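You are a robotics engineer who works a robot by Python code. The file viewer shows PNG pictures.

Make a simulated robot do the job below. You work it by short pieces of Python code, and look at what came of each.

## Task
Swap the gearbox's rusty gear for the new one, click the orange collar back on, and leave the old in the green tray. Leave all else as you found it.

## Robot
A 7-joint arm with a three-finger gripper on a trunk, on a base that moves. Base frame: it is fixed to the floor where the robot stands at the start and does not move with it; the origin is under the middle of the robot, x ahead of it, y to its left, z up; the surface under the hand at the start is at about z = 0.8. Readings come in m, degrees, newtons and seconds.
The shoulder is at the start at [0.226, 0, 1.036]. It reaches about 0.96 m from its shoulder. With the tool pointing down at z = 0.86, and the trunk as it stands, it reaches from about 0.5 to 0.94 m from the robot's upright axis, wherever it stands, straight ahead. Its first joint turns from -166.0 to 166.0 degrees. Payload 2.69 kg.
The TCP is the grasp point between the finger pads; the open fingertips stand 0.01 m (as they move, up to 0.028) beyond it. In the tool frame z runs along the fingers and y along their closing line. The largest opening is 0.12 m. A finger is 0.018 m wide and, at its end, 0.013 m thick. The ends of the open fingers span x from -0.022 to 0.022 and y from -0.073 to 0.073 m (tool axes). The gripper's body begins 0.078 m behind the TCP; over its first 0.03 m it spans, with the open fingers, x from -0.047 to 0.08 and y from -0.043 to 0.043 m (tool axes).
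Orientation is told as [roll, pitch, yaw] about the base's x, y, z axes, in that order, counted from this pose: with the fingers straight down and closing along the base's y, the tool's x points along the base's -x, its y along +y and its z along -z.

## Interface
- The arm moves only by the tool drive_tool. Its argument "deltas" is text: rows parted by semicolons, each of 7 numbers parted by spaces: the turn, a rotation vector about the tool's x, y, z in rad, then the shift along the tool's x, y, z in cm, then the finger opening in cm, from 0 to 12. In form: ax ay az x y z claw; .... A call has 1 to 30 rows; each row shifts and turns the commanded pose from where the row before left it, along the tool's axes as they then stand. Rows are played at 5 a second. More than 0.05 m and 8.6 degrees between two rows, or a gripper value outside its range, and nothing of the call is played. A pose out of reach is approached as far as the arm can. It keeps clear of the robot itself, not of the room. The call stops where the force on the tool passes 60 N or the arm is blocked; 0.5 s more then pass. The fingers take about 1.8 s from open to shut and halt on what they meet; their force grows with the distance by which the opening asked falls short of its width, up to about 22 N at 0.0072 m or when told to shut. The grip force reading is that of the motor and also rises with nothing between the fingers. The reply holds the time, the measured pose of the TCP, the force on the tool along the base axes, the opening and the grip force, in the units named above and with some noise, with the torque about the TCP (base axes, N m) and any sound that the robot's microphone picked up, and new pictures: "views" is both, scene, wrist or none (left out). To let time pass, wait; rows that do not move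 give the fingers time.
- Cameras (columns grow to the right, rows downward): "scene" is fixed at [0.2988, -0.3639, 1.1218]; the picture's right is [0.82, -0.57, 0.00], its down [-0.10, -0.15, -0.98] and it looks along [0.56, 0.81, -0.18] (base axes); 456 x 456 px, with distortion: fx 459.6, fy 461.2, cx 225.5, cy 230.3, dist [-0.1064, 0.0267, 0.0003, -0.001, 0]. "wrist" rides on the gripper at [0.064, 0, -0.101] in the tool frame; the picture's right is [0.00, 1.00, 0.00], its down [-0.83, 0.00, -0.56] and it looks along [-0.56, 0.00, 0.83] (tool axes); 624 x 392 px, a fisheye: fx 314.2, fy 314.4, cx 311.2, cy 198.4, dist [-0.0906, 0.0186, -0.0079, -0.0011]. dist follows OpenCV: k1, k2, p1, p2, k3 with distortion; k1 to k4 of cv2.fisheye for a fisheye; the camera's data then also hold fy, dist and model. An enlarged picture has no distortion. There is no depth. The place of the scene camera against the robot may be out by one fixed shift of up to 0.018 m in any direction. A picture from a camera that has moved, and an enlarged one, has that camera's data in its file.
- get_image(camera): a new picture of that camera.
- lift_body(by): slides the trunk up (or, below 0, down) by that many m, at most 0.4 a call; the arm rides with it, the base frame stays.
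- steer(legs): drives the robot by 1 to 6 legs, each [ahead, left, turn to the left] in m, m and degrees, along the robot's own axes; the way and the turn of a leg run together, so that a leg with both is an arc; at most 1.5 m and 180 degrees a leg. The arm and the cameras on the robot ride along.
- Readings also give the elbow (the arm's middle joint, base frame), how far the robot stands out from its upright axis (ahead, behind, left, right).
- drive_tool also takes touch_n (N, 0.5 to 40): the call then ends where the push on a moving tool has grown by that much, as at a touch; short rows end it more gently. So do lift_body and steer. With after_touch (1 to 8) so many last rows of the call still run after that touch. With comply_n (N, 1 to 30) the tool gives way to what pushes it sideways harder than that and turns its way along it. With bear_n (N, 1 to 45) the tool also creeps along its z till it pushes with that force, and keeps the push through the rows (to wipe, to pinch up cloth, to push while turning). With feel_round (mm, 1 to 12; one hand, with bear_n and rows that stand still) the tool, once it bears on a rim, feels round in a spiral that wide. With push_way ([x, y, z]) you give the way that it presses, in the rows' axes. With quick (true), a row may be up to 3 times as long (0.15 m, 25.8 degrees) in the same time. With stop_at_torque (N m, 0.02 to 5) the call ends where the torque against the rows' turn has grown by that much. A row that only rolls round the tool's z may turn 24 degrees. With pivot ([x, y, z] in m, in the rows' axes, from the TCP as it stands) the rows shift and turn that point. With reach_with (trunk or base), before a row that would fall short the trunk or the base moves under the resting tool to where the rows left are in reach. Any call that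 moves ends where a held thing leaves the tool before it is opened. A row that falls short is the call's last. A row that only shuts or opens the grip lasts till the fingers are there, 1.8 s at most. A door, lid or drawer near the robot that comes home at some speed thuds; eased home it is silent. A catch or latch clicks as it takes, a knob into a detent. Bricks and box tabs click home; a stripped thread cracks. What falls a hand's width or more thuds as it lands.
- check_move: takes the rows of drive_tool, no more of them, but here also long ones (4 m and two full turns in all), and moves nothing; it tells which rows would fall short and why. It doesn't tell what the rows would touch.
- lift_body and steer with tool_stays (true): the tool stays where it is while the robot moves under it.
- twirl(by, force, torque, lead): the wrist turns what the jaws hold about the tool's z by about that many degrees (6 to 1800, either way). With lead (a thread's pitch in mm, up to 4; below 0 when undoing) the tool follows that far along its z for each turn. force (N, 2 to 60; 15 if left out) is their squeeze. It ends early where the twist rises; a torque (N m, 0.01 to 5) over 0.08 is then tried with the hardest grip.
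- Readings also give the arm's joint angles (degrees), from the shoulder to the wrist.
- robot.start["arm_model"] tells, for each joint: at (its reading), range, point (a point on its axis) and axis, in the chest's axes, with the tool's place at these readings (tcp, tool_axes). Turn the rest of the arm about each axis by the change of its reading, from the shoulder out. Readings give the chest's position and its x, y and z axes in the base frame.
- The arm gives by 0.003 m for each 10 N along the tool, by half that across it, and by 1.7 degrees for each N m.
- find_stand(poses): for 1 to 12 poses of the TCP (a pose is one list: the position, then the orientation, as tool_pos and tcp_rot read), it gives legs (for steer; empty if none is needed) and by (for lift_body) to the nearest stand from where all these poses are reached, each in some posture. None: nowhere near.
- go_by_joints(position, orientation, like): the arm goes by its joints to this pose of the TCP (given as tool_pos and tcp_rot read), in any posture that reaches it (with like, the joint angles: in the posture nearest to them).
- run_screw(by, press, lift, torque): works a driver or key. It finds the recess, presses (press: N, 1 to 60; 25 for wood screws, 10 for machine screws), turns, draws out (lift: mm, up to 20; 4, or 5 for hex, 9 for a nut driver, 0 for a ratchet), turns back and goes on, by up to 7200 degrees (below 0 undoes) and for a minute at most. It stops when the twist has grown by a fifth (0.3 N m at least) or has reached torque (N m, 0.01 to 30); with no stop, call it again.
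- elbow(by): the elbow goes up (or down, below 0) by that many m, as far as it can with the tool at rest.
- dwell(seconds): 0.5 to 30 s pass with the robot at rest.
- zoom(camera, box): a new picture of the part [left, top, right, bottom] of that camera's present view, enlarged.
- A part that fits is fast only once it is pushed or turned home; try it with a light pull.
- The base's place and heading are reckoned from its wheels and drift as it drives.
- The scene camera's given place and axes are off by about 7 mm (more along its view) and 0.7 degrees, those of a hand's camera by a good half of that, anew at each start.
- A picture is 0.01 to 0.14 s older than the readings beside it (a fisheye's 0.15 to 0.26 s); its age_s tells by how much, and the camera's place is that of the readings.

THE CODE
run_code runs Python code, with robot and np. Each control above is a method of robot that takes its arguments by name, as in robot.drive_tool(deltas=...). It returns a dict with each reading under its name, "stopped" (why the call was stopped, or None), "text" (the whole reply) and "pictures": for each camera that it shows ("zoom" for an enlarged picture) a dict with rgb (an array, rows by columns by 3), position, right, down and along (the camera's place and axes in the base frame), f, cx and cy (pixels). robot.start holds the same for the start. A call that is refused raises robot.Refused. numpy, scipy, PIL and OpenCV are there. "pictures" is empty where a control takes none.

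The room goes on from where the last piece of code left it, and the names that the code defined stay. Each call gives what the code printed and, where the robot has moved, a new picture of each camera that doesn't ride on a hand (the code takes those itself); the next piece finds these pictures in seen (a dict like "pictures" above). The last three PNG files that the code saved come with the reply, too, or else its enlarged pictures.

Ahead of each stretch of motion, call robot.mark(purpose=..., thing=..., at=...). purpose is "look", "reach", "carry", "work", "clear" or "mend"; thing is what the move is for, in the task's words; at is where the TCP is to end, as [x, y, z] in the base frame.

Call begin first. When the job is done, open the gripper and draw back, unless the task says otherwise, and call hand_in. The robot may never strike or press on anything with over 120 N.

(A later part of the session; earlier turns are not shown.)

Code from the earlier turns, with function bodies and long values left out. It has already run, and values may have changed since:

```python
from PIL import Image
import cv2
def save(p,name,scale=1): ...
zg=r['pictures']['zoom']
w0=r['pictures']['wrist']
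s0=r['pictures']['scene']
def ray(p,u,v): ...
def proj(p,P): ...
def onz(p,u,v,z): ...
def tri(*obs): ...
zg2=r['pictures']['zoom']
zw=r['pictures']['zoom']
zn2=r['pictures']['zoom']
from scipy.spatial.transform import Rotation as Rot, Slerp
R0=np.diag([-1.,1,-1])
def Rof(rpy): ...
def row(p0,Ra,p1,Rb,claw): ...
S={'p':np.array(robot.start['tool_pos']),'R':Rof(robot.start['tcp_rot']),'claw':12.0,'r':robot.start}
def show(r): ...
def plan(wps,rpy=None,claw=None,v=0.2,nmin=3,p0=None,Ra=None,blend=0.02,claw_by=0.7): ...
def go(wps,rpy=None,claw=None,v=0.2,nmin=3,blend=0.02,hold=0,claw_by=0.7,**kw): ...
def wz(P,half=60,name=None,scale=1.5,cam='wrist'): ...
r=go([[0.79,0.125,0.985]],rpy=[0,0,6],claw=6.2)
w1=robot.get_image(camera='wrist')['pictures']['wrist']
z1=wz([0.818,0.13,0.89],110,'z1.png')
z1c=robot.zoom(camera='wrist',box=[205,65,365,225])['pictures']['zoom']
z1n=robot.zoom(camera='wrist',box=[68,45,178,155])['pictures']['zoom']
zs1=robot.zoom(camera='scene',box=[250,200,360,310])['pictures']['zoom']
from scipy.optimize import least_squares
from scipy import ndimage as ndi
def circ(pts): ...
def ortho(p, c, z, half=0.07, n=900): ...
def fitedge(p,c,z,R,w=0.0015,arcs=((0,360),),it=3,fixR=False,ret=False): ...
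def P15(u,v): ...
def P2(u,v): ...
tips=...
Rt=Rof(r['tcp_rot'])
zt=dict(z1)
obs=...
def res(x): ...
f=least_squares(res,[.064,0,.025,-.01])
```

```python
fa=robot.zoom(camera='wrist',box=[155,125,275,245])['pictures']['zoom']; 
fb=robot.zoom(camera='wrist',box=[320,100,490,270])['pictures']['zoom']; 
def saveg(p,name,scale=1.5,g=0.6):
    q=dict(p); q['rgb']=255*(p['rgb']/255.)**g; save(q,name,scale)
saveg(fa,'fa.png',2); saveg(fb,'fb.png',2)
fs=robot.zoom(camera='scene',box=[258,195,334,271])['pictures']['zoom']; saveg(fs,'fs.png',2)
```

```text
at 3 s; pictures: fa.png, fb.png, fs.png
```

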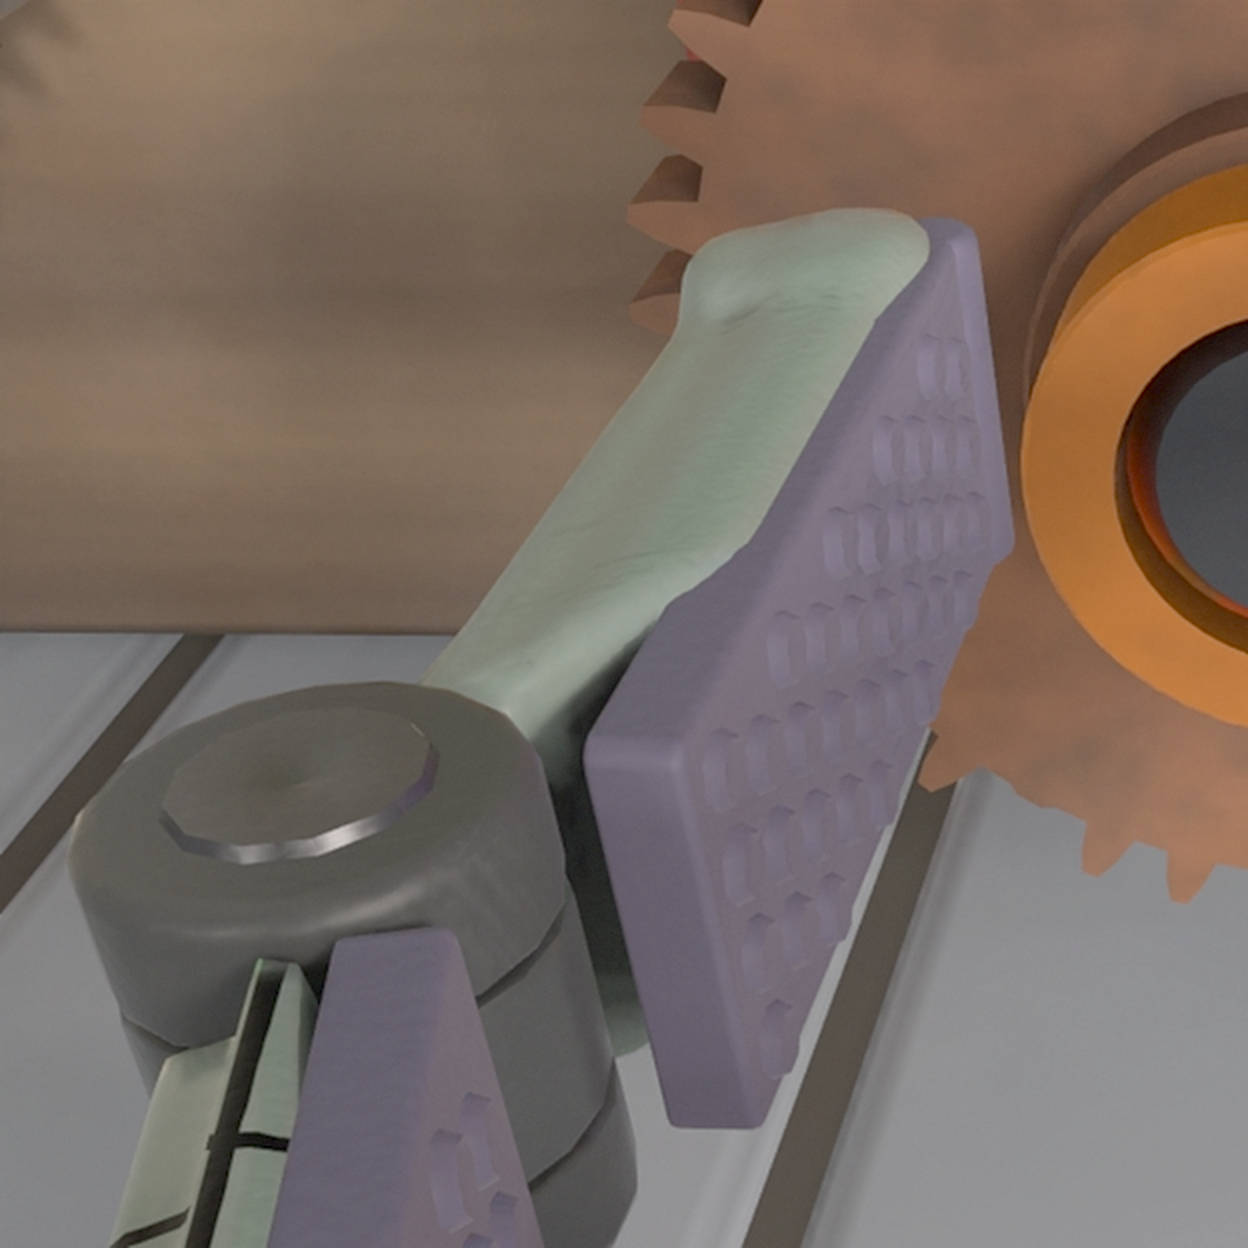

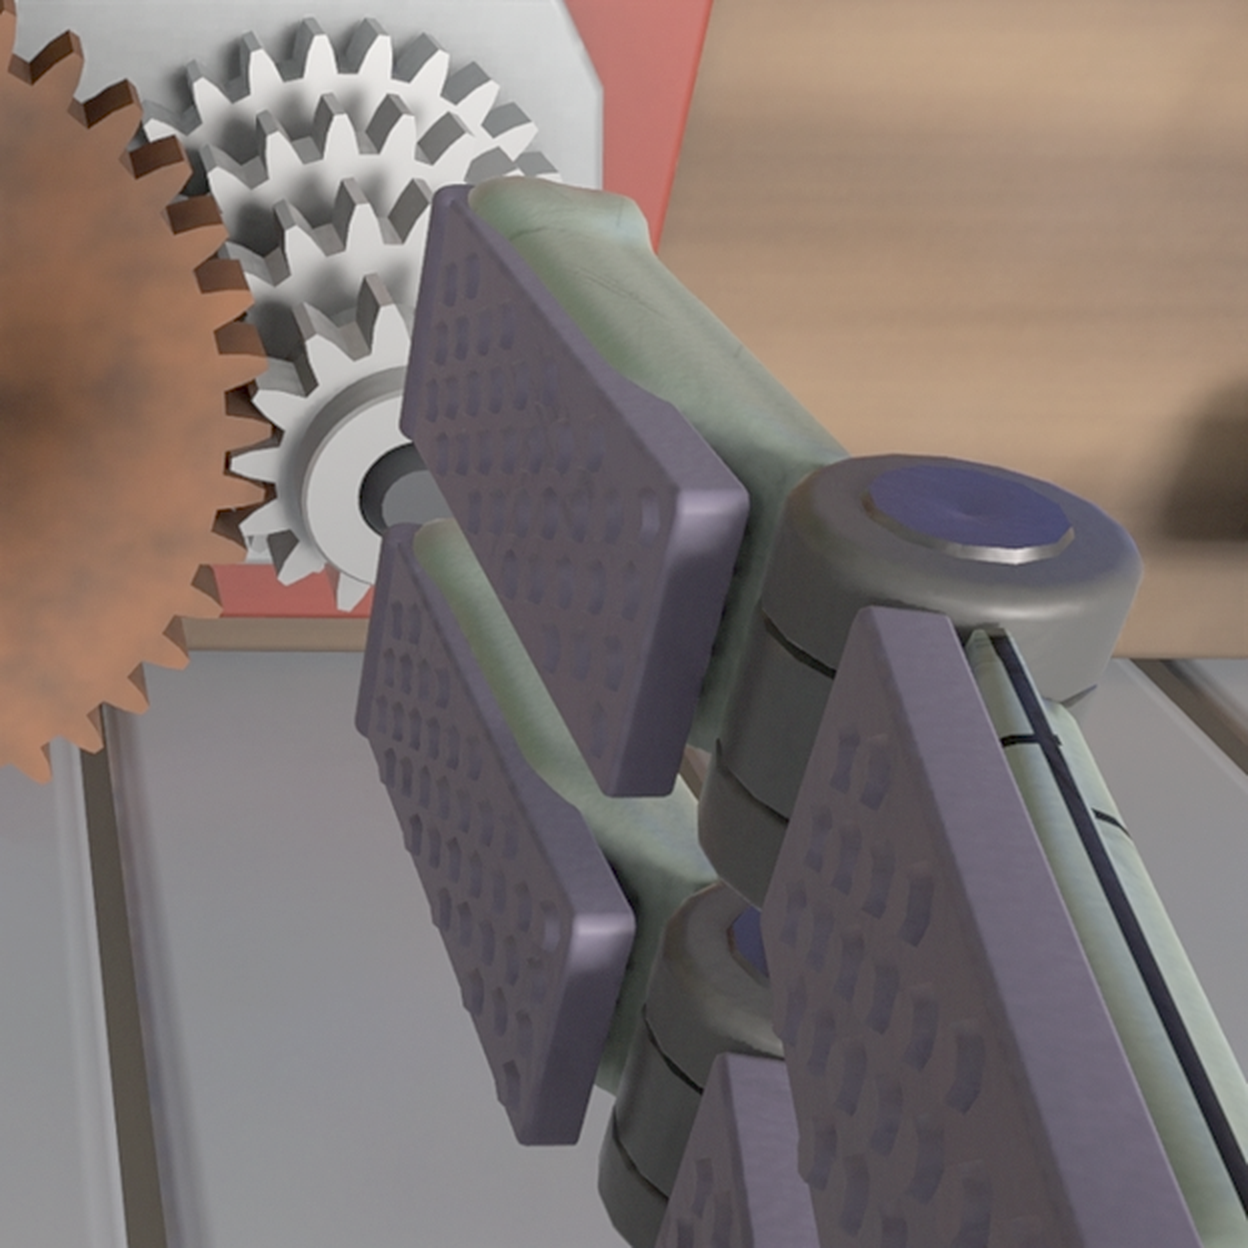

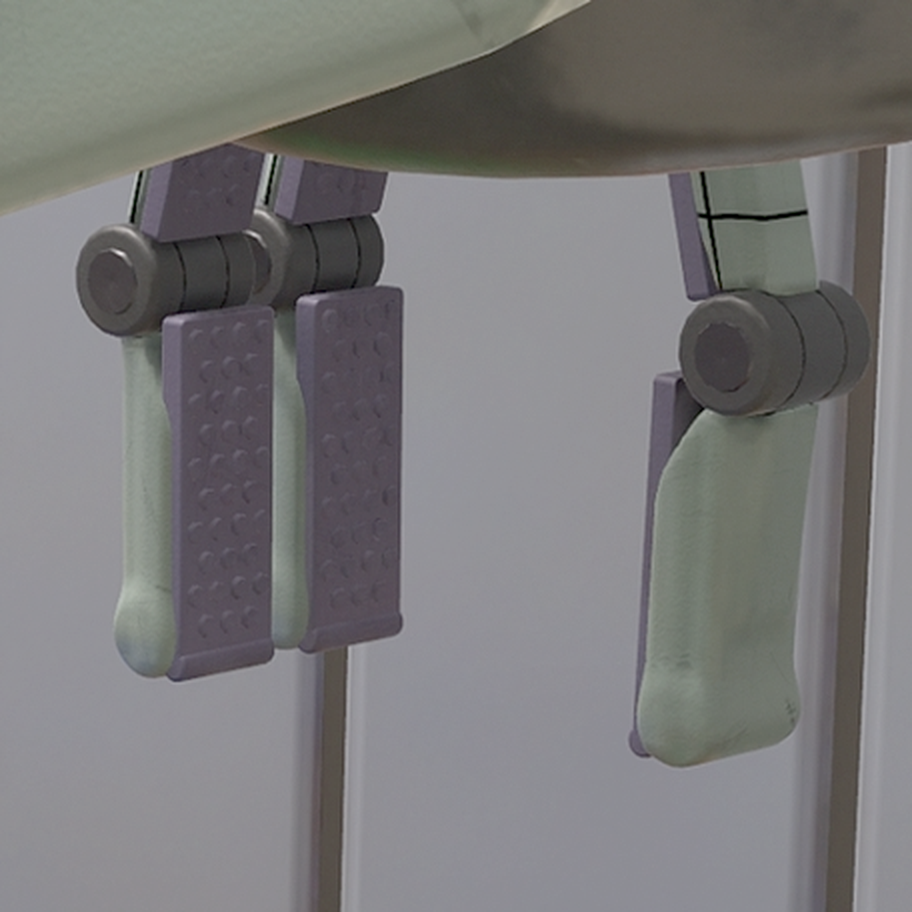

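```python
def adj(p,dt,dr,Rtool=None,dp=(0,0,0)):
    q=dict(p); M=np.eye(3) if Rtool is None else Rtool
    Q=Rot.from_rotvec(M@np.array(dr)).as_matrix()
    for k in('right','down','along'): q[k]=Q@p[k]
    q['position']=p['position']+M@np.array(dt)+np.array(dp); return q
T1p=np.array([0.7915,0.1263,0.9846]); T1R=Rof([0,0.15,6.1]); T0R=Rof([0,0,-0.05])
# (finger centre x, side, edge sign, top?) 
padobs=[(fa,(0,-1,1,0),(972,226)),(fa,(0,-1,-1,0),(1014,545)),(fa,(0,-1,1,1),(680,762)),(fa,(0,-1,-1,1),(762,1128)),
(fb,(1,1,1,0),(437,190)),(fb,(1,1,-1,0),(400,428)),(fb,(1,1,1,1),(680,505)),(fb,(1,1,-1,1),(610,796)),
(fb,(-1,1,1,0),(386,527)),(fb,(-1,1,-1,0),(356,727)),(fb,(-1,1,1,1),(574,926)),(fb,(-1,1,-1,1),(522,1144))]
padsc=[((1,1,1,1),(181,320)),((1,1,-1,1),(273,309)),((1,1,1,0),(183,678)),((1,1,-1,0),(274,658)),((-1,1,1,1),(315,298)),((-1,1,-1,1),(403,288)),((-1,1,1,0),(315,649)),((-1,1,-1,0),(403,630)),((0,-1,1,1),(655,378)),((0,-1,1,0),(631,752))]
cc=fitedge(z1c,[0.8229,0.113],0.91,0.0145)[0]; uvc=proj(z1c,[*cc,0.91])[0]
cs=fitedge(zg2,onz(zg2,485/2,190/2,0.91),0.91,0.0145); print(cs); uvs=proj(zg2,[*cs[0],0.91])[0]
cn=fitedge(z1n,onz(z1n,551/1.5,576/1.5,0.82),0.82,0.014); print(cn); uvn=proj(z1n,[*cn[0],0.82])[0]
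cns=fitedge(zn2,onz(zn2,508/2,301/2,0.82),0.82,0.014); print(cns); uvns=proj(zn2,[*cns[0],0.82])[0]
W={'collar':[(1,z1c,uvc),('s',zg2,uvs)],'new':[(1,z1n,uvn),('s',zn2,uvns)],
'b1':[(1,z1,P15(918,145)),(0,zw,P15(748,280)),('s',zg,(43,233))],
'b2':[(1,z1,P15(111,138)),(0,zw,P15(278,311)),('s',zg,(281,336))],
'dot':[(1,w1,P15(841,60)),(0,w0,P15(535,349)),('s',s0,(361.5/2.5-.3,776/2.5-.3))],
'h1':[(1,w1,P15(777,46)),(0,w0,P15(445,368)),('s',s0,(431/2.5-.3,800/2.5-.3))]}
X0=[tri(*[(p,*uv) for _,p,uv in o])[0] for o in W.values()]
def padpt(k,g): 
    c,s,e,t=k; return T1p+T1R@np.array([c*g[4]+e*g[5],s*g[2*t],g[2*t+1]])
def res(x):
    wt,wr,st,sr,g,d0,d1=x[:3],x[3:6],x[6:9],x[9:12],x[12:18],x[18:21],x[21:24]; X=x[24:].reshape(-1,3); o=[]
    for p,k,uv in padobs: o+=list((proj(adj(p,wt,wr,T1R,d1),padpt(k,g))[0]-P2(*uv))/2.5)
    for k,uv in padsc: o+=list((proj(adj(fs,st,sr),padpt(k,g))[0]-P2(*uv))/1.2)
    for Xi,ob in zip(X,W.values()):
        for c,p,uv in ob:
            q=adj(p,st,sr) if c=='s' else adj(p,wt,wr,[T0R,T1R][c],[d0,d1][c])
            o+=list((proj(q,Xi)[0]-uv)/1.0)
    o+=list(wt/0.003)+list(wr/0.005)+list(st/0.012)+list(sr/0.01)+list(d0/0.001)+list(d1/0.0005)+[(g[4]-.013)/.0005,(g[5]-.0085)/.0007,(g[0]-0.0305)/0.0007]
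    return np.array(o)
f=least_squares(res,np.r_[np.zeros(12),.03,.024,.032,-.02,.013,.009,np.zeros(6),np.ravel(X0)],x_scale=0.001)
x=f.x; sd=np.sqrt(np.diag(np.linalg.inv(f.jac.T@f.jac)))
print('wrist',x[:6],sd[:6]);print('scene',x[6:12]);print('g',x[12:18],sd[12:18]);print(x[18:24])
for n,X,s in zip(W,x[24:].reshape(-1,3),sd[24:].reshape(-1,3)): print(n,X,s)
print(f.fun.round(1))
CAL=x.copy()
```

```text
(array([0.8137, 0.1215]), np.float64(0.01432), 0.00012)
(array([ 0.8092, -0.0768]), np.float64(0.01431), 4e-05)
(array([ 0.7992, -0.0713]), np.float64(0.01428), 8e-05)
wrist [-0.002  -0.0031 -0.0002  0.0006  0.0016  0.0025] [0.0007 0.0006 0.0029 0.0022 0.0028 0.0019]
scene [ 0.0012 -0.0045 -0.0037 -0.0043 -0.0127 -0.0109]
g [ 0.0313  0.0264  0.0331 -0.0207  0.0131  0.0088] [0.0002 0.003  0.0002 0.003  0.0001 0.0001]
[ 0.0001 -0.0002  0.0013  0.     -0.     -0.0003]
collar [0.824  0.11   0.9112] [0.0004 0.0003 0.0031]
new [ 0.8109 -0.0806  0.8194] [0.0007 0.0012 0.0033]
b1 [0.7553 0.2196 0.8115] [0.0007 0.0006 0.0032]
b2 [0.7735 0.0413 0.812 ] [0.0006 0.0006 0.0033]
dot [0.6603 0.3988 0.8111] [0.0015 0.0014 0.0034]
h1 [0.6811 0.3261 0.8103] [0.0013 0.0012 0.0034]
[ 0.3  1.2 -0.5 -0.5  0.  -1.  -0.5  1.2 -0.8  0.8 -0.5  0.   0.3 -0.5
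 -0.4  0.7 -0.8  1.1 -0.5 -0.9  0.5 -0.  -0.1  0.8  0.8 -0.1  0.2 -0.8
 -0.9 -0.7 -1.5  0.1  0.9  1.3  0.2  0.5 -0.4  0.2 -1.5  0.9  0.5  0.5
 -1.9 -0.4  1.3 -1.5  3.4 -1.4  0.  -0.   0.  -0.  -0.2 -0.1  0.3 -0.2
  0.1 -0.4  0.9 -0.4 -0.6  0.9  0.6  0.6 -0.9 -0.   0.3 -0.2 -0.  -1.
 -0.3 -0.   0.2 -0.3  0.2 -0.7 -0.7 -1.  -0.1  0.1  0.3  0.5  0.1 -0.4
 -0.3 -0.4 -1.3 -1.1  0.1 -0.2  1.3  0.1 -0.1 -0.6  0.2  0.4  1.2]
at 3 s; pictures: none, as the robot has not moved
```

```python
def Wc(p,Rtool=None): return adj(p,CAL[:3],CAL[3:6],S['R'] if Rtool is None else Rtool)
def Sc(p): return adj(p,CAL[6:9],CAL[9:12])
print('wall',onz(Wc(w1,T1R),200/1.5,277/1.5,0.8),onz(Wc(w1,T1R),535/1.5,278/1.5,0.8))
S['p']=T1p.copy(); S['R']=Rof([0,0,6])
r=go([[0.824,0.110,0.962],[0.824,0.110,0.9295]],v=0.08,blend=0.02,claw=5.6)
w2=robot.get_image(camera='wrist')['pictures']['wrist']
z2=wz([0.824,0.11,0.905],100,'z2.png')
zs2=robot.zoom(camera='scene',box=[266,245,362,341])['pictures']['zoom']; save(zs2,'zs2.png',2)
print(w2['position'])
print(fitedge(Wc(z2),[0.824,0.11],0.911,0.0144))
```

```text
wall [ 0.9226 -0.0818  0.8   ] [0.8963 0.1847 0.8   ]
{'t': 5.1, 'tool_pos': [0.8235, 0.1105, 0.9278], 'tcp_rot': [0.0, 0.2, 6.1], 'force': [0.5, 0.1, 0.2], 'ft_torque': [-0.02, 0.03, 0.0], 'width': 0.0557, 'grasp_force': 0.0, 'stopped': None}
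    joint angles: [26.5, 99.7, -83.3, 72.7, -82.5, 99.4, -138.7]
    elbow: [0.559, -0.1252, 1.1028]
    joints allow a turn about the tool's z of: [320.0, -30.0]
    chest position: [0.1268, 0.0006, 1.0357]
aim [0.824  0.11   0.9295] err [-0.0005  0.0005 -0.0017]
[0.7613 0.1038 1.0281]
(array([0.8225, 0.1103]), np.float64(0.01403), 0.00031)
at 5 s; pictures: scene, z2.png, zs2.png
```

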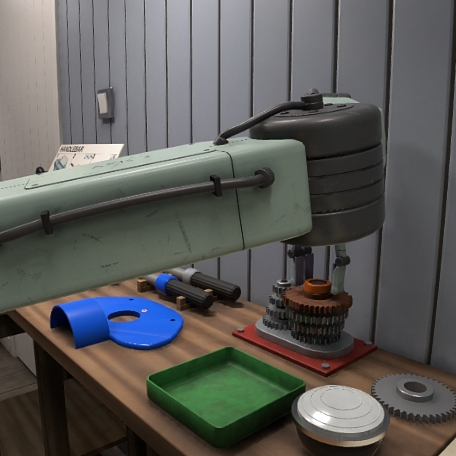

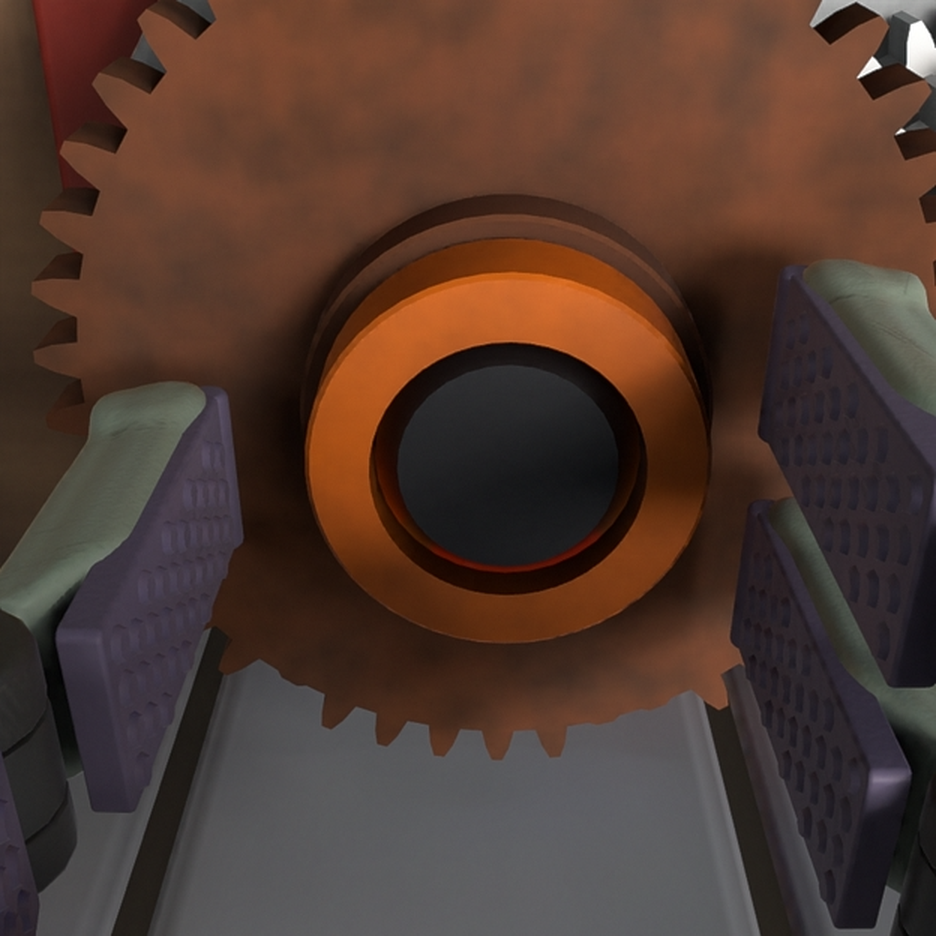

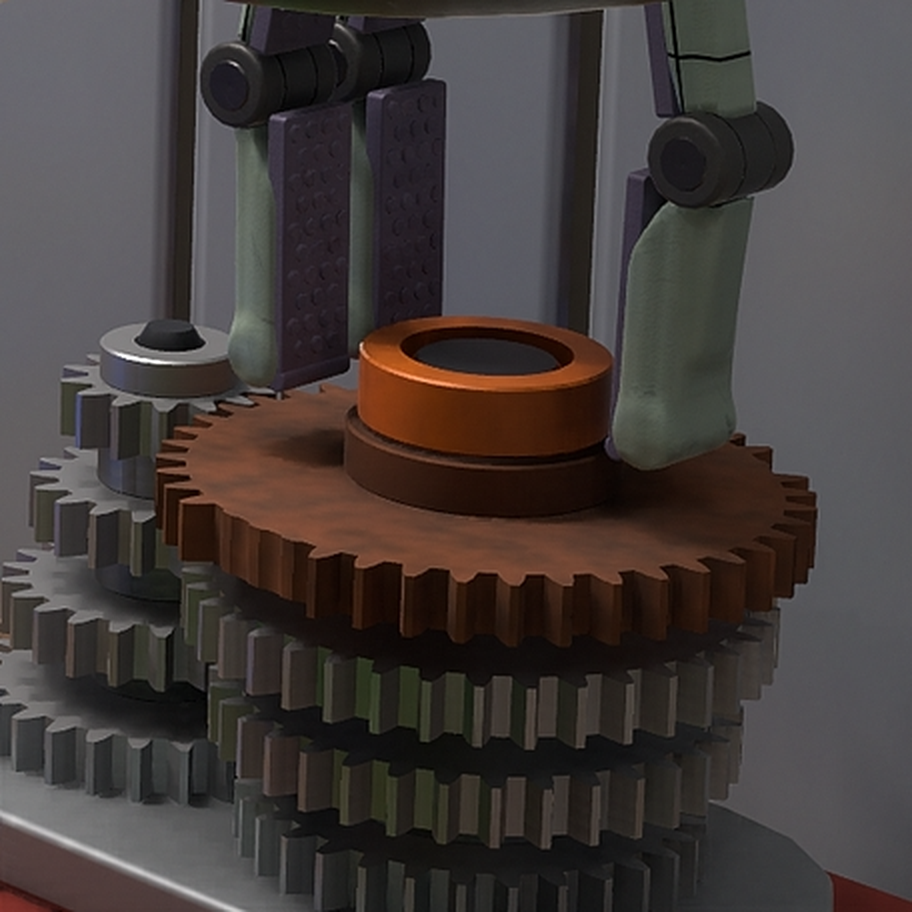

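```python
q=adj(w1,CAL[:3],CAL[3:6],T1R,CAL[21:24]); MH=R0@T1R.T
HC={'position':MH@(q['position']-T1p),**{k:MH@q[k] for k in('right','down','along')}}
print(HC)
def H(p): d=dict(p); d.update(HC); return d   # hand frame: TCP origin, x ahead, y left, z up at yaw 0
print('ref',fitedge(adj(z1c,CAL[:3],CAL[3:6],T1R,CAL[21:24]),[0.824,0.11],0.9112,0.0144),fitedge(adj(z1c,CAL[:3],CAL[3:6],T1R,CAL[21:24]),[0.824,0.11],0.9107,0.021,arcs=((-70,70),)))
for z in (-0.016,-0.018,-0.02):
    c=onz(H(z2),*P15(509,474),z); print(z,fitedge(H(z2),c,z,0.0144,w=0.001))
# fingertip heights from the scene camera
def onplane(p,uv,P,n):
    o,d=ray(p,*uv); return o+d*((np.array(P)-o)@n)/(d@n)
ex=-S['R'][:,0]
print(onplane(Sc(zs2),P2(283,388),S['p']-ex*0.0219,ex),onplane(Sc(zs2),P2(607,455),S['p']-ex*0.0088,ex))
vd=np.array([.824-.3,.11+.368,0]);vd/=np.linalg.norm(vd); C=np.array([.824,.11,0])
for n,uv,R in [('collar top',(490,393),.021),('collar bot',(488,456),.021),('hub top',(488,467),.023),('gear top',(486,516),.023),('tooth top',(486,584),.055),('tooth bot',(486,644),.055)]:
    print(n,onplane(Sc(zs2),P2(*uv),C-vd*R,vd))
```

```text
{'position': array([-0.0619, -0.0021,  0.1007]), 'right': array([-0.0041,  1.    , -0.0015]), 'down': array([0.8325, 0.0042, 0.554 ]), 'along': array([ 0.5541,  0.001 , -0.8324])}
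ref (array([0.8243, 0.1098]), np.float64(0.01439), 2e-05) (array([0.8242, 0.1098]), np.float64(0.02113), 4e-05)
-0.016 (array([-0.0046,  0.0013]), np.float64(0.01392), 2e-05)
-0.018 (array([-0.0036,  0.0014]), np.float64(0.01416), 2e-05)
-0.02 (array([-0.0026,  0.0014]), np.float64(0.0144), 2e-05)
[0.7994 0.1346 0.9018] [0.8184 0.0793 0.9017]
collar top [0.8084 0.096  0.9095]
collar bot [0.8085 0.0958 0.8988]
hub top [0.8071 0.0944 0.8975]
gear top [0.8071 0.0944 0.8891]
tooth top [0.7839 0.0724 0.8887]
tooth bot [0.7842 0.072  0.8788]
at 5 s; pictures: none, as the robot has not moved
```

```python
for box in ([212,70,412,270],[240,100,380,240],[180,30,440,290],[140,0,480,340],[230,90,430,290]):
    zz=robot.zoom(camera='wrist',box=box)['pictures']['zoom']
    print(box,zz['f'],zz['cx'],zz['cy'],zz['age_s'],zz['position'],fitedge(H(zz),[-.0036,.0014],-0.018,0.0142,w=0.001))
w2b=robot.get_image(camera='wrist')['pictures']['wrist']
print(fitedge(H(w2),[-.0036,.0014],-0.018,0.0142,w=0.001),fitedge(H(w2b),[-.0036,.0014],-0.018,0.0142,w=0.001))
for zz in (w1,z1,z1c): print(fitedge(H(zz),[.0309,-.0199],-0.0734,0.0144,w=0.001))
for zz in (zg,zg2,zs1,zs2): print(fitedge(Sc(zz),[.824,.11],0.9112,0.0144,w=0.002))
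z2b=robot.zoom(camera='wrist',box=[160,0,470,310])['pictures']['zoom']; save(z2b,'z2b.png',2)
zs2b=robot.zoom(camera='scene',box=[278,240,354,316])['pictures']['zoom']; saveg(zs2b,'zs2b.png',2)
```

```text
[212, 70, 412, 270] 865.1 309.0 406.6 0.2 [0.7613 0.1038 1.0281] (array([-0.0036,  0.0014]), np.float64(0.01416), 2e-05)
[240, 100, 380, 240] 1310.7 317.6 441.8 0.2 [0.7613 0.1038 1.0281] (array([-0.0036,  0.0014]), np.float64(0.01418), 2e-05)
[180, 30, 440, 290] 598.6 315.2 415.9 0.2 [0.7613 0.1038 1.0281] (array([-0.0037,  0.0014]), np.float64(0.01414), 2e-05)
[140, 0, 480, 340] 389.7 315.0 381.0 0.2 [0.7613 0.1038 1.0281] (array([-0.0037,  0.0013]), np.float64(0.01411), 4e-05)
[230, 90, 430, 290] 875.2 247.9 340.7 0.2 [0.7613 0.1038 1.0281] (array([-0.0037,  0.0014]), np.float64(0.01416), 2e-05)
(array([-0.0039,  0.0012]), np.float64(0.01402), 7e-05) (array([-0.0039,  0.0012]), np.float64(0.01402), 7e-05)
(array([ 0.0306, -0.0204]), np.float64(0.01422), 0.00012)
(array([ 0.031, -0.02 ]), np.float64(0.01437), 2e-05)
(array([ 0.0311, -0.0199]), np.float64(0.01441), 2e-05)
(array([0.8217, 0.1097]), np.float64(0.0143), 0.00024)
(array([0.8218, 0.1094]), np.float64(0.01441), 0.00016)
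(array([0.8219, 0.1095]), np.float64(0.01431), 0.00021)
(array([0.8217, 0.1094]), np.float64(0.01435), 0.00019)
at 5 s; pictures: z2b.png, zs2b.png
```

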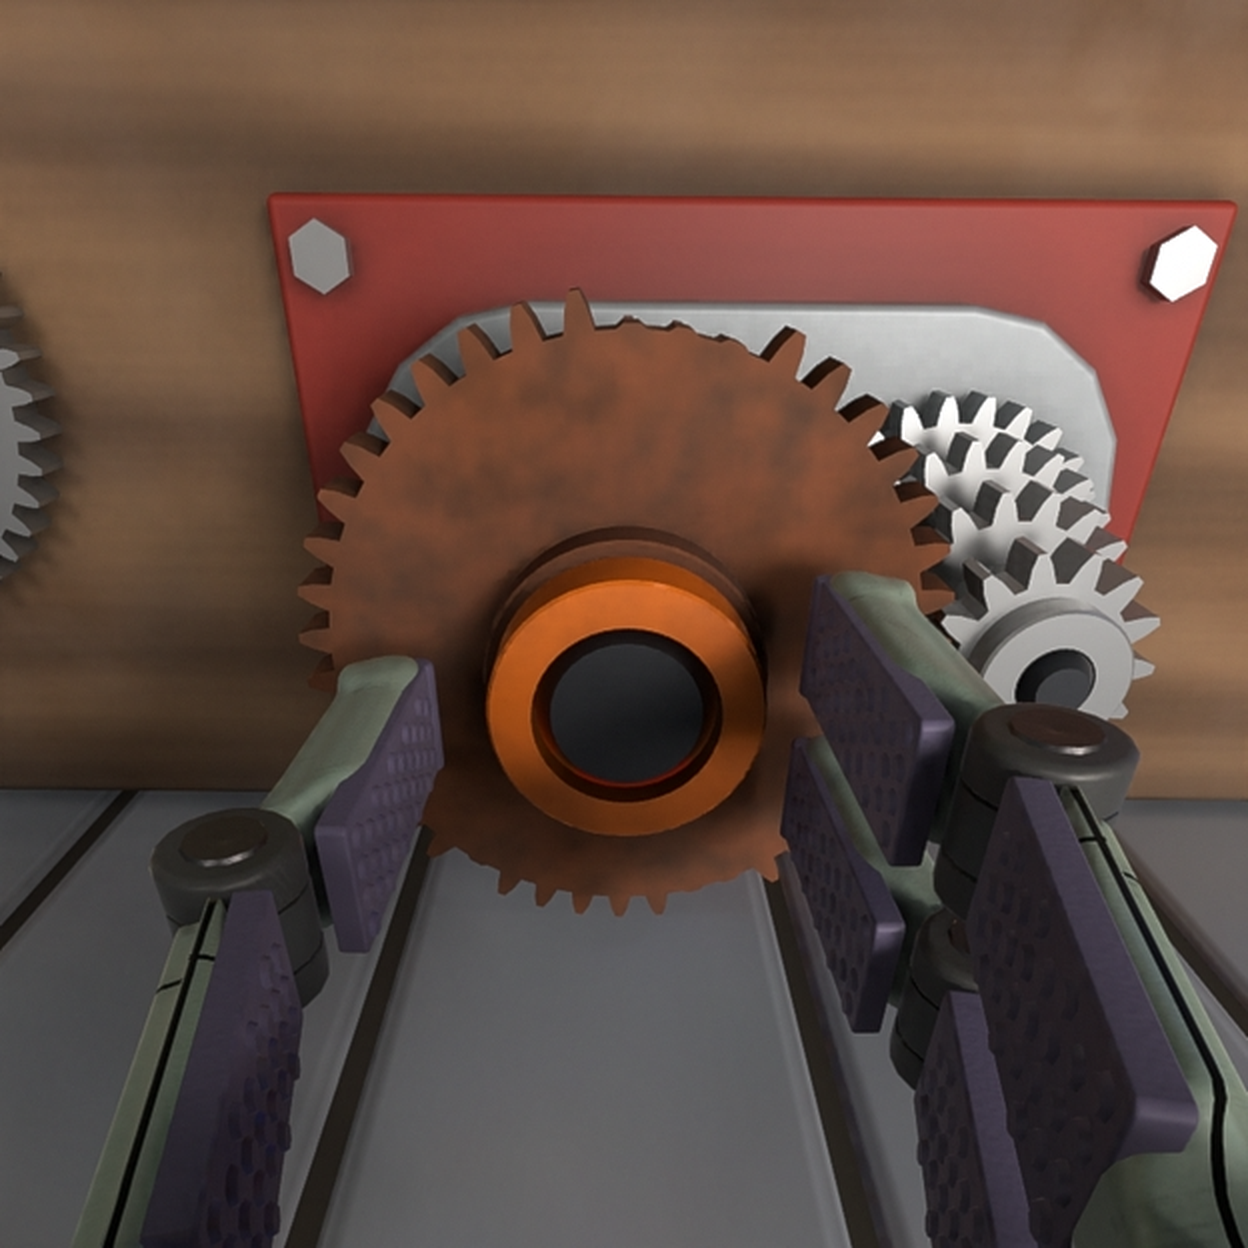

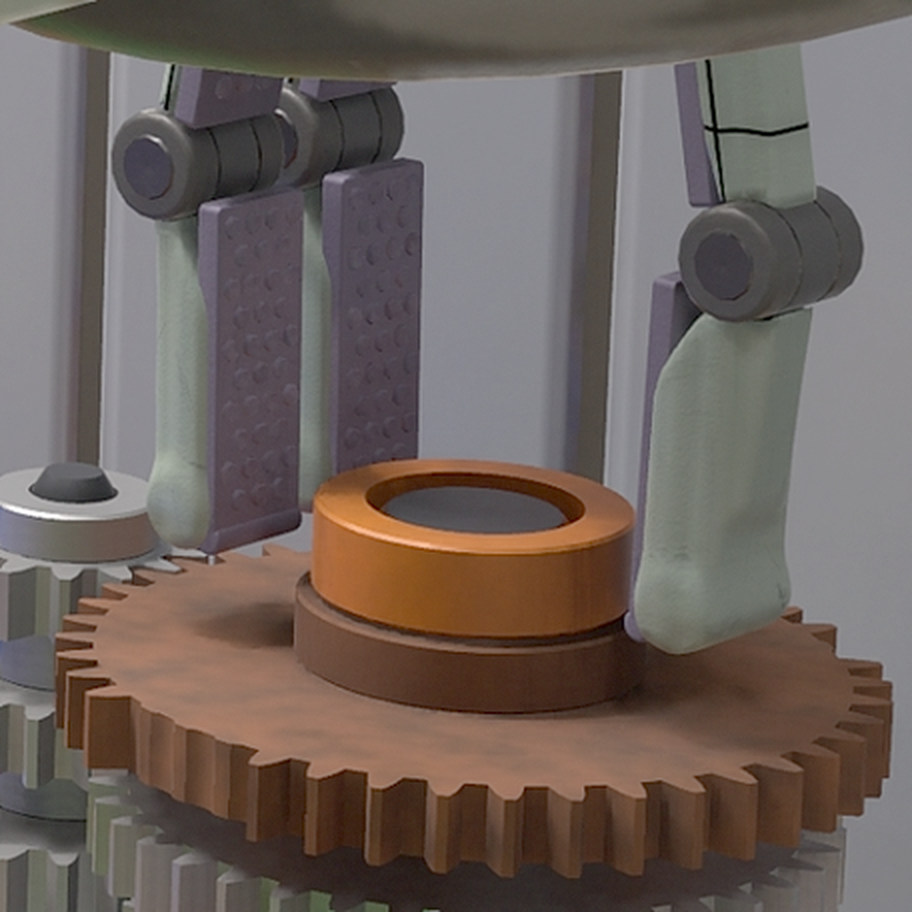

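```python
tips2=[(576,291),(518,305),(463,328),(414,360),(373,401),(341,446),(318,495),(304,545),(299,593),(301,640),(310,686),(433,854),(501,892),(540,905),(579,913),(619,915),(660,912),(773,880),(954,598),(950,551),(937,500),(915,451),(886,406),(848,365),(802,332)]
for z in (-0.037,-0.039,-0.041): print(z,circ([onz(H(z2b),*P2(*t),z) for t in tips2]))
for z in (-0.093,-0.095,-0.097): print(z,circ([onz(H(z1c),*P15(*t),z) for t in tips]))
for z in (-0.115,-0.117,-0.119):
    a,b=onz(H(z2b),*P2(1183,263),z),onz(H(z2b),*P2(319,256),z); print(z,a,b,np.linalg.norm(a-b))
for z in (-0.171,-0.173,-0.175):
    a,b=onz(H(z1),*P15(918,145),z),onz(H(z1),*P15(111,138),z); print(z,a,b,np.linalg.norm(a-b))
def overlay(p,items,name,scale=2,g=0.7):
    im=cv2.resize((255*(p['rgb']/255.)**g).astype('uint8'),None,fx=scale,fy=scale,interpolation=cv2.INTER_CUBIC)
    for c,R in items:
        a=np.radians(np.arange(0,360,5)); P=np.array(c)+R*np.c_[np.cos(a),np.sin(a),0*a]
        for u,v in (proj(p,P)+.5)*scale-.5: cv2.circle(im,(int(round(u)),int(round(v))),1,(0,255,0),-1)
    Image.fromarray(im).save(name)
overlay(Sc(zs2b),[([.824,.11,.9112],.0144),([.824,.11,.9102],.021),([.824,.11,.8975],.023),([.824,.11,.889],.055)],'o.png')
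```

```text
-0.037 (array([-0.0048,  0.0015]), np.float64(0.05291451032430563), np.float64(0.0001567064347436508))
-0.039 (array([-0.0039,  0.0015]), np.float64(0.053683299404699326), np.float64(0.0001589832052385493))
-0.041 (array([-0.0031,  0.0016]), np.float64(0.054452088485093), np.float64(0.00016125997573344743))
-0.093 (array([ 0.0301, -0.0197]), np.float64(0.054301862407850864), np.float64(0.00013128257955412687))
-0.095 (array([ 0.0311, -0.0199]), np.float64(0.05486266761761982), np.float64(0.00013263840698436862))
-0.097 (array([ 0.032, -0.02 ]), np.float64(0.05542347282738875), np.float64(0.00013399423441461407))
-0.115 [-0.0596  0.1158 -0.115 ] [-0.0601 -0.0603 -0.115 ] 0.17607837504949037
-0.117 [-0.0596  0.1169 -0.117 ] [-0.0601 -0.0608 -0.117 ] 0.17771132518668561
-0.119 [-0.0596  0.118  -0.119 ] [-0.06   -0.0614 -0.119 ] 0.1793442753238808
-0.171 [-0.0259  0.0959 -0.171 ] [-0.0266 -0.0825 -0.171 ] 0.17832101930621078
-0.173 [-0.0257  0.0966 -0.173 ] [-0.0263 -0.083  -0.173 ] 0.17963385991853292
-0.175 [-0.0254  0.0973 -0.175 ] [-0.026  -0.0836 -0.175 ] 0.18094670053085515
at 5 s; pictures: o.png
```

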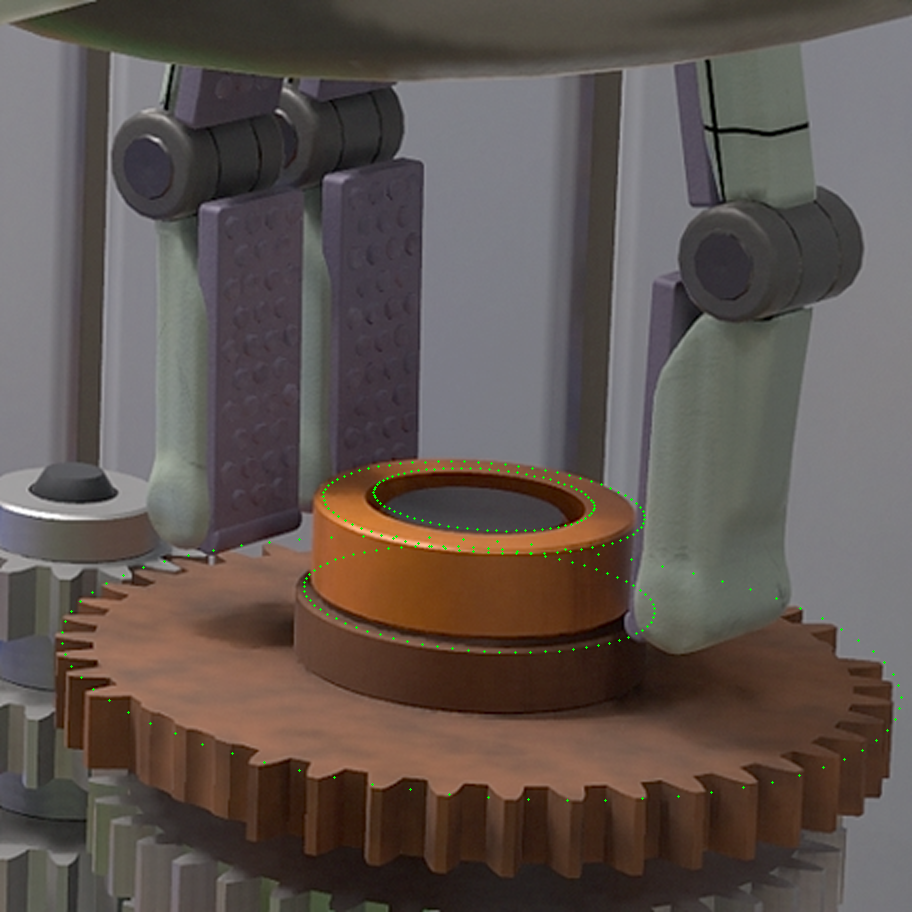

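```python
def hand2base(v): return S['R']@R0@np.array(v)
def grip(c,n=1):
    r=robot.drive_tool(deltas=';'.join([f'0 0 0 0 0 0 {c}']*n)); S['claw']=c; S['r']=r; show(r); return r
tgt=S['p']+hand2base([-0.0027,0.0014,-0.0008])
robot.mark(purpose='reach',thing='orange collar',at=tgt.round(4).tolist())
rows,pp,Rp,c1=plan([tgt],claw=4.9,nmin=2,claw_by=1)
r=robot.drive_tool(deltas=';'.join(rows+['0 0 0 0 0 0 3.2']*2)); S.update(p=pp,claw=3.2,r=r); show(r); print(pp)
def wpic(name=None,box=(212,70,412,270),scale=1.5):
    z=robot.zoom(camera='wrist',box=list(box))['pictures']['zoom']
    if name: saveg(z,name,scale,0.8)
    return z
def spic(name=None,box=(278,240,354,316),scale=2):
    z=robot.zoom(camera='scene',box=list(box))['pictures']['zoom']
    if name: saveg(z,name,scale,0.7)
    return z
def locate(p,c,z,R,w=0.0015,arcs=((0,360),)):
    for i in range(3):
        (cc,Rm,e)=fitedge(H(p),c,z,R,w=w,arcs=arcs)
        P=HC['position']+(np.r_[cc,z]-HC['position'])*R/Rm; c,z=P[:2],P[2]; w=0.0008
    return P,e
z3=wpic('z3.png'); zs3=spic('zs3.png')
print(locate(z3,[0,0],-0.019,0.0144))
```

```text
{'t': 6.7, 'tool_pos': [0.8196, 0.1112, 0.9289], 'tcp_rot': [-0.1, 0.2, 6.1], 'force': [-0.6, -0.9, -0.6], 'ft_torque': [-0.02, -0.02, 0.02], 'width': 0.0411, 'grasp_force': 20.0, 'stopped': None}
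    mean force: [-0.12, -0.75, 0.44]
    joint angles: [26.9, 99.7, -83.2, 73.8, -82.4, 99.4, -138.0]
    elbow: [0.561, -0.1294, 1.1009]
    joints allow a turn about the tool's z of: [320.0, -30.0]
    chest position: [0.1268, 0.0005, 1.0357]
[0.8212 0.1111 0.9287]
(array([ 0.0058,  0.0007, -0.0292]), 0.0002)
at 7 s; pictures: scene, z3.png, zs3.png
```

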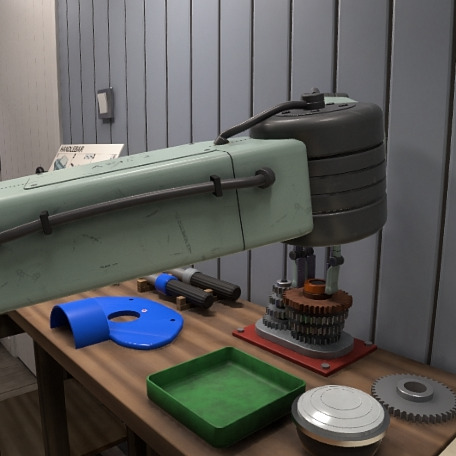

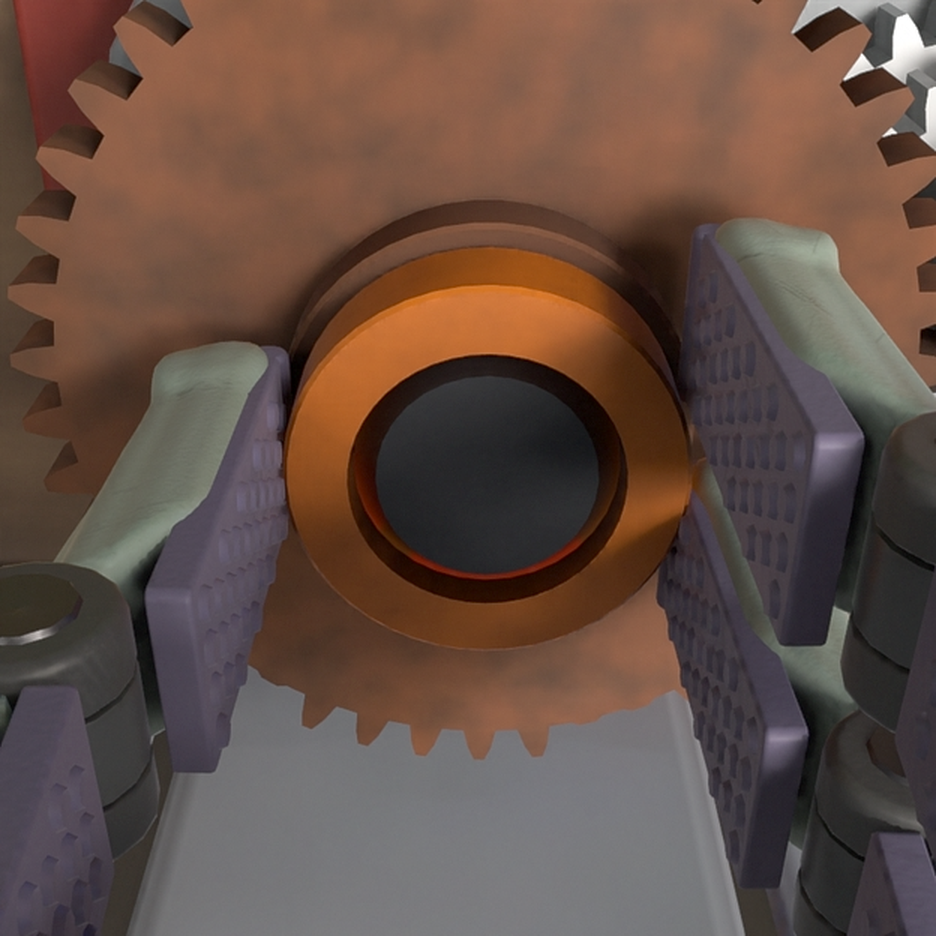

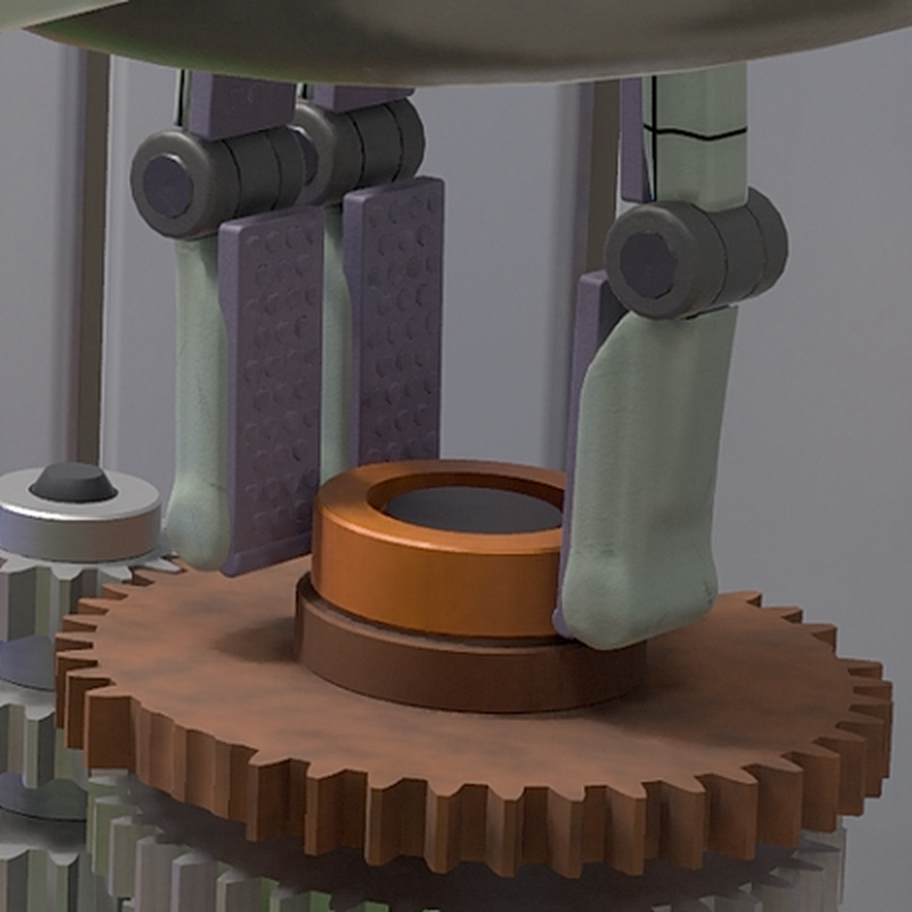

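```python
Pc3=locate(z3,onz(H(z3),*P15(488,483),-0.019),-0.019,0.0144,w=0.0008); print(Pc3)
GRIP_COLLAR=S['p'].copy()
robot.mark(purpose='work',thing='orange collar',at=(S['p']+[0,0,0.028]).round(4).tolist())
r=go([S['p']+[0,0,0.028]],v=0.03)
z4=wpic('z4.png'); zs4=spic('zs4.png')
```

```text
(array([ 0.0014,  0.0004, -0.0177]), 2e-05)
{'t': 8.7, 'tool_pos': [0.8209, 0.1115, 0.9563], 'tcp_rot': [0.0, 0.2, 6.1], 'force': [-0.3, 0.7, -1.1], 'ft_torque': [-0.04, 0.03, 0.0], 'width': 0.0411, 'grasp_force': 19.3, 'stopped': None}
    joint angles: [26.0, 101.9, -81.8, 71.6, -81.0, 101.5, -138.8]
    elbow: [0.5585, -0.1196, 1.115]
    joints allow a turn about the tool's z of: [320.0, -30.0]
    chest position: [0.1269, 0.0006, 1.0357]
    heard: pop
aim [0.8212 0.1111 0.9567] err [-0.0003  0.0004 -0.0004]
at 9 s; pictures: scene, z4.png, zs4.png
```

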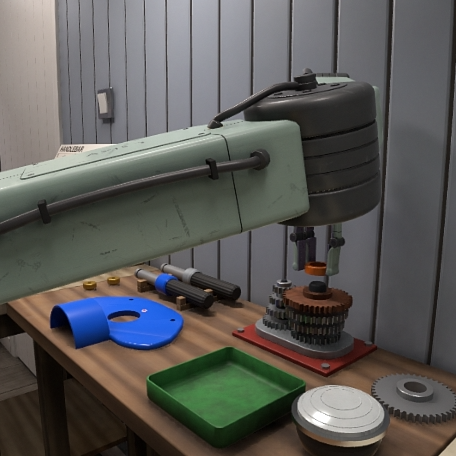

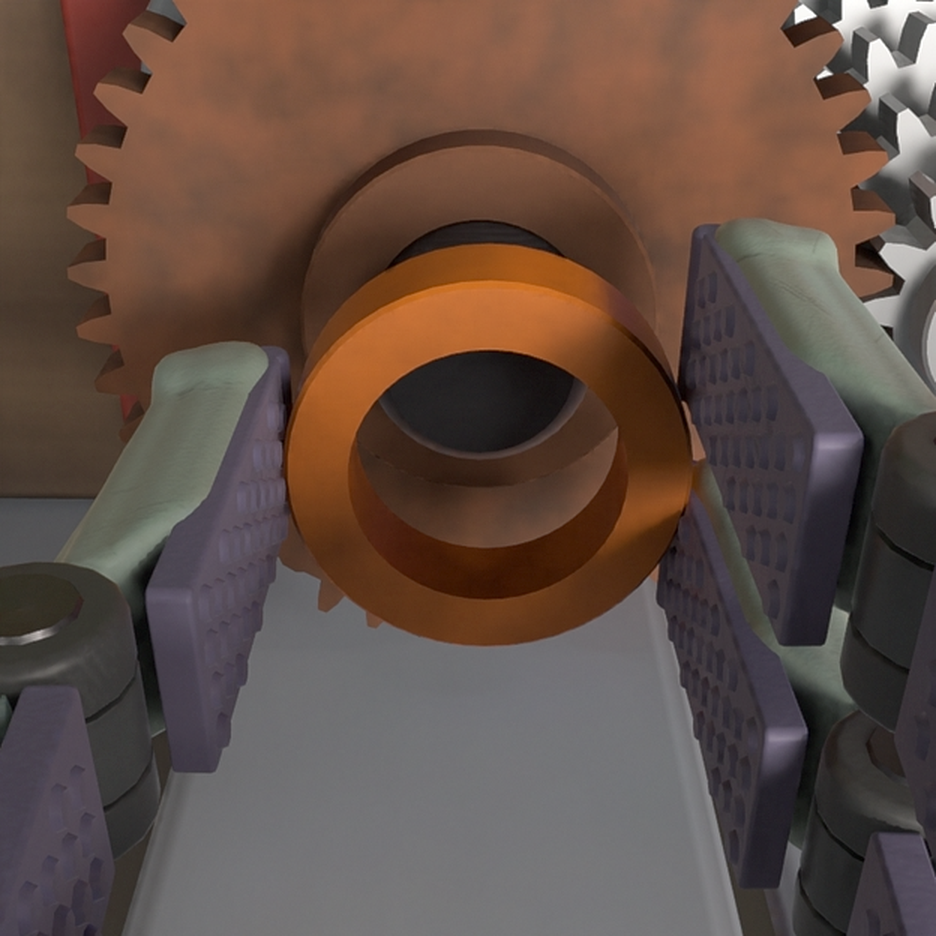

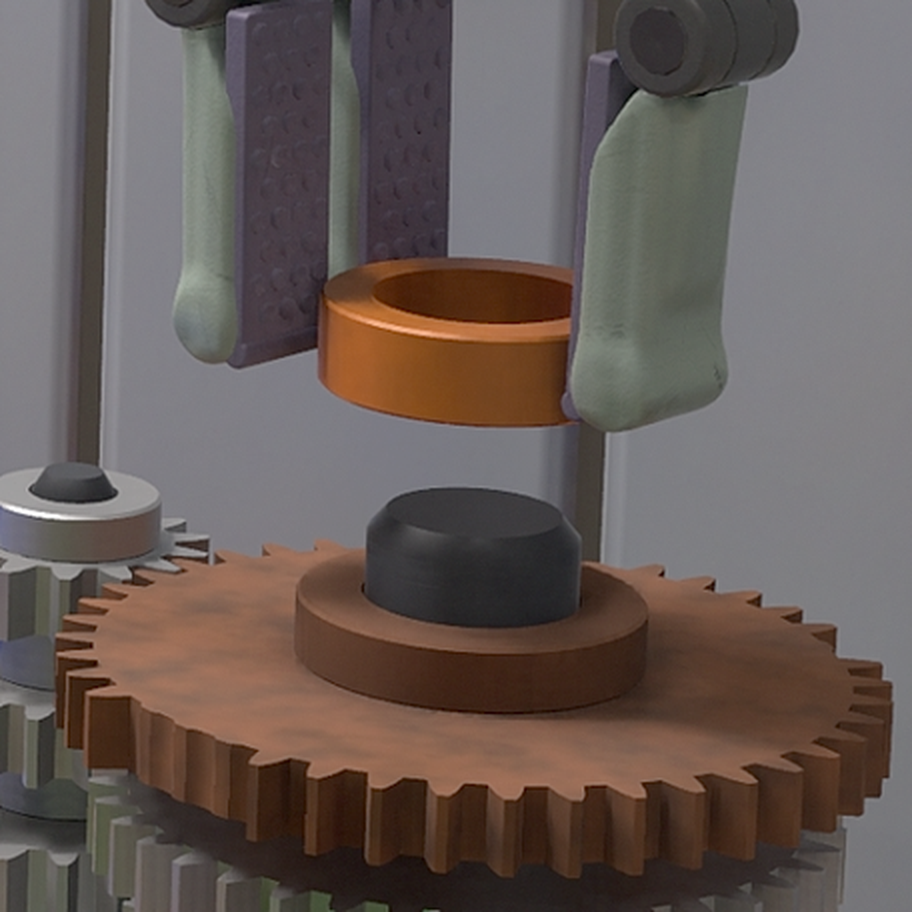

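```python
print(locate(z4,onz(H(z4),*P15(488,479),-0.018),-0.018,0.0144,w=0.0008))
PARK=np.array([0.703,0.218])
robot.mark(purpose='carry',thing='orange collar',at=[0.703,0.218,0.83])
r=go([[*PARK,0.955],[*PARK,0.838]],v=0.18,blend=0.055)
r=go([[*PARK,0.825]],v=0.02,touch_n=3)
z5=wpic('z5.png',(160,0,470,310)); zs5=spic('zs5.png',(160,280,256,376))
```

```text
(array([ 0.001 ,  0.0004, -0.0178]), 2e-05)
{'t': 11.1, 'tool_pos': [0.7008, 0.2172, 0.8364], 'tcp_rot': [0.0, 0.2, 6.1], 'force': [0.1, -0.2, -0.3], 'ft_torque': [0.02, -0.01, 0.01], 'width': 0.0411, 'grasp_force': 19.7, 'stopped': None}
    joint angles: [24.7, 94.5, -88.8, 98.4, -85.2, 90.7, -112.4]
    elbow: [0.5689, -0.1167, 1.0651]
    joints allow a turn about the tool's z of: [290.0, -60.0]
    chest position: [0.1269, 0.0006, 1.0357]
aim [0.703 0.218 0.838] err [-0.0022 -0.0008 -0.0016]
{'t': 12.5, 'tool_pos': [0.7017, 0.2179, 0.83], 'tcp_rot': [0.0, 0.1, 6.1], 'force': [0.0, -0.3, 1.0], 'ft_torque': [-0.01, 0.03, 0.03], 'width': 0.0411, 'grasp_force': 19.6, 'stopped': "stopped in row 5: the force on the tool changed by as much as was asked; the commanded pose now lies on the row's line, as far along as the tool got"}
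    joint angles: [24.6, 94.1, -89.3, 98.1, -85.7, 90.2, -112.5]
    elbow: [0.5668, -0.1191, 1.0626]
    joints allow a turn about the tool's z of: [290.0, -60.0]
    chest position: [0.1267, 0.0006, 1.0357]
    stopped in row 5: the force on the tool changed by as much as was asked; the commanded pose now lies on the row's line, as far along as the tool got
aim [0.703 0.218 0.825] err [-0.0013 -0.0001  0.005 ]
at 13 s; pictures: scene, z5.png, zs5.png
```

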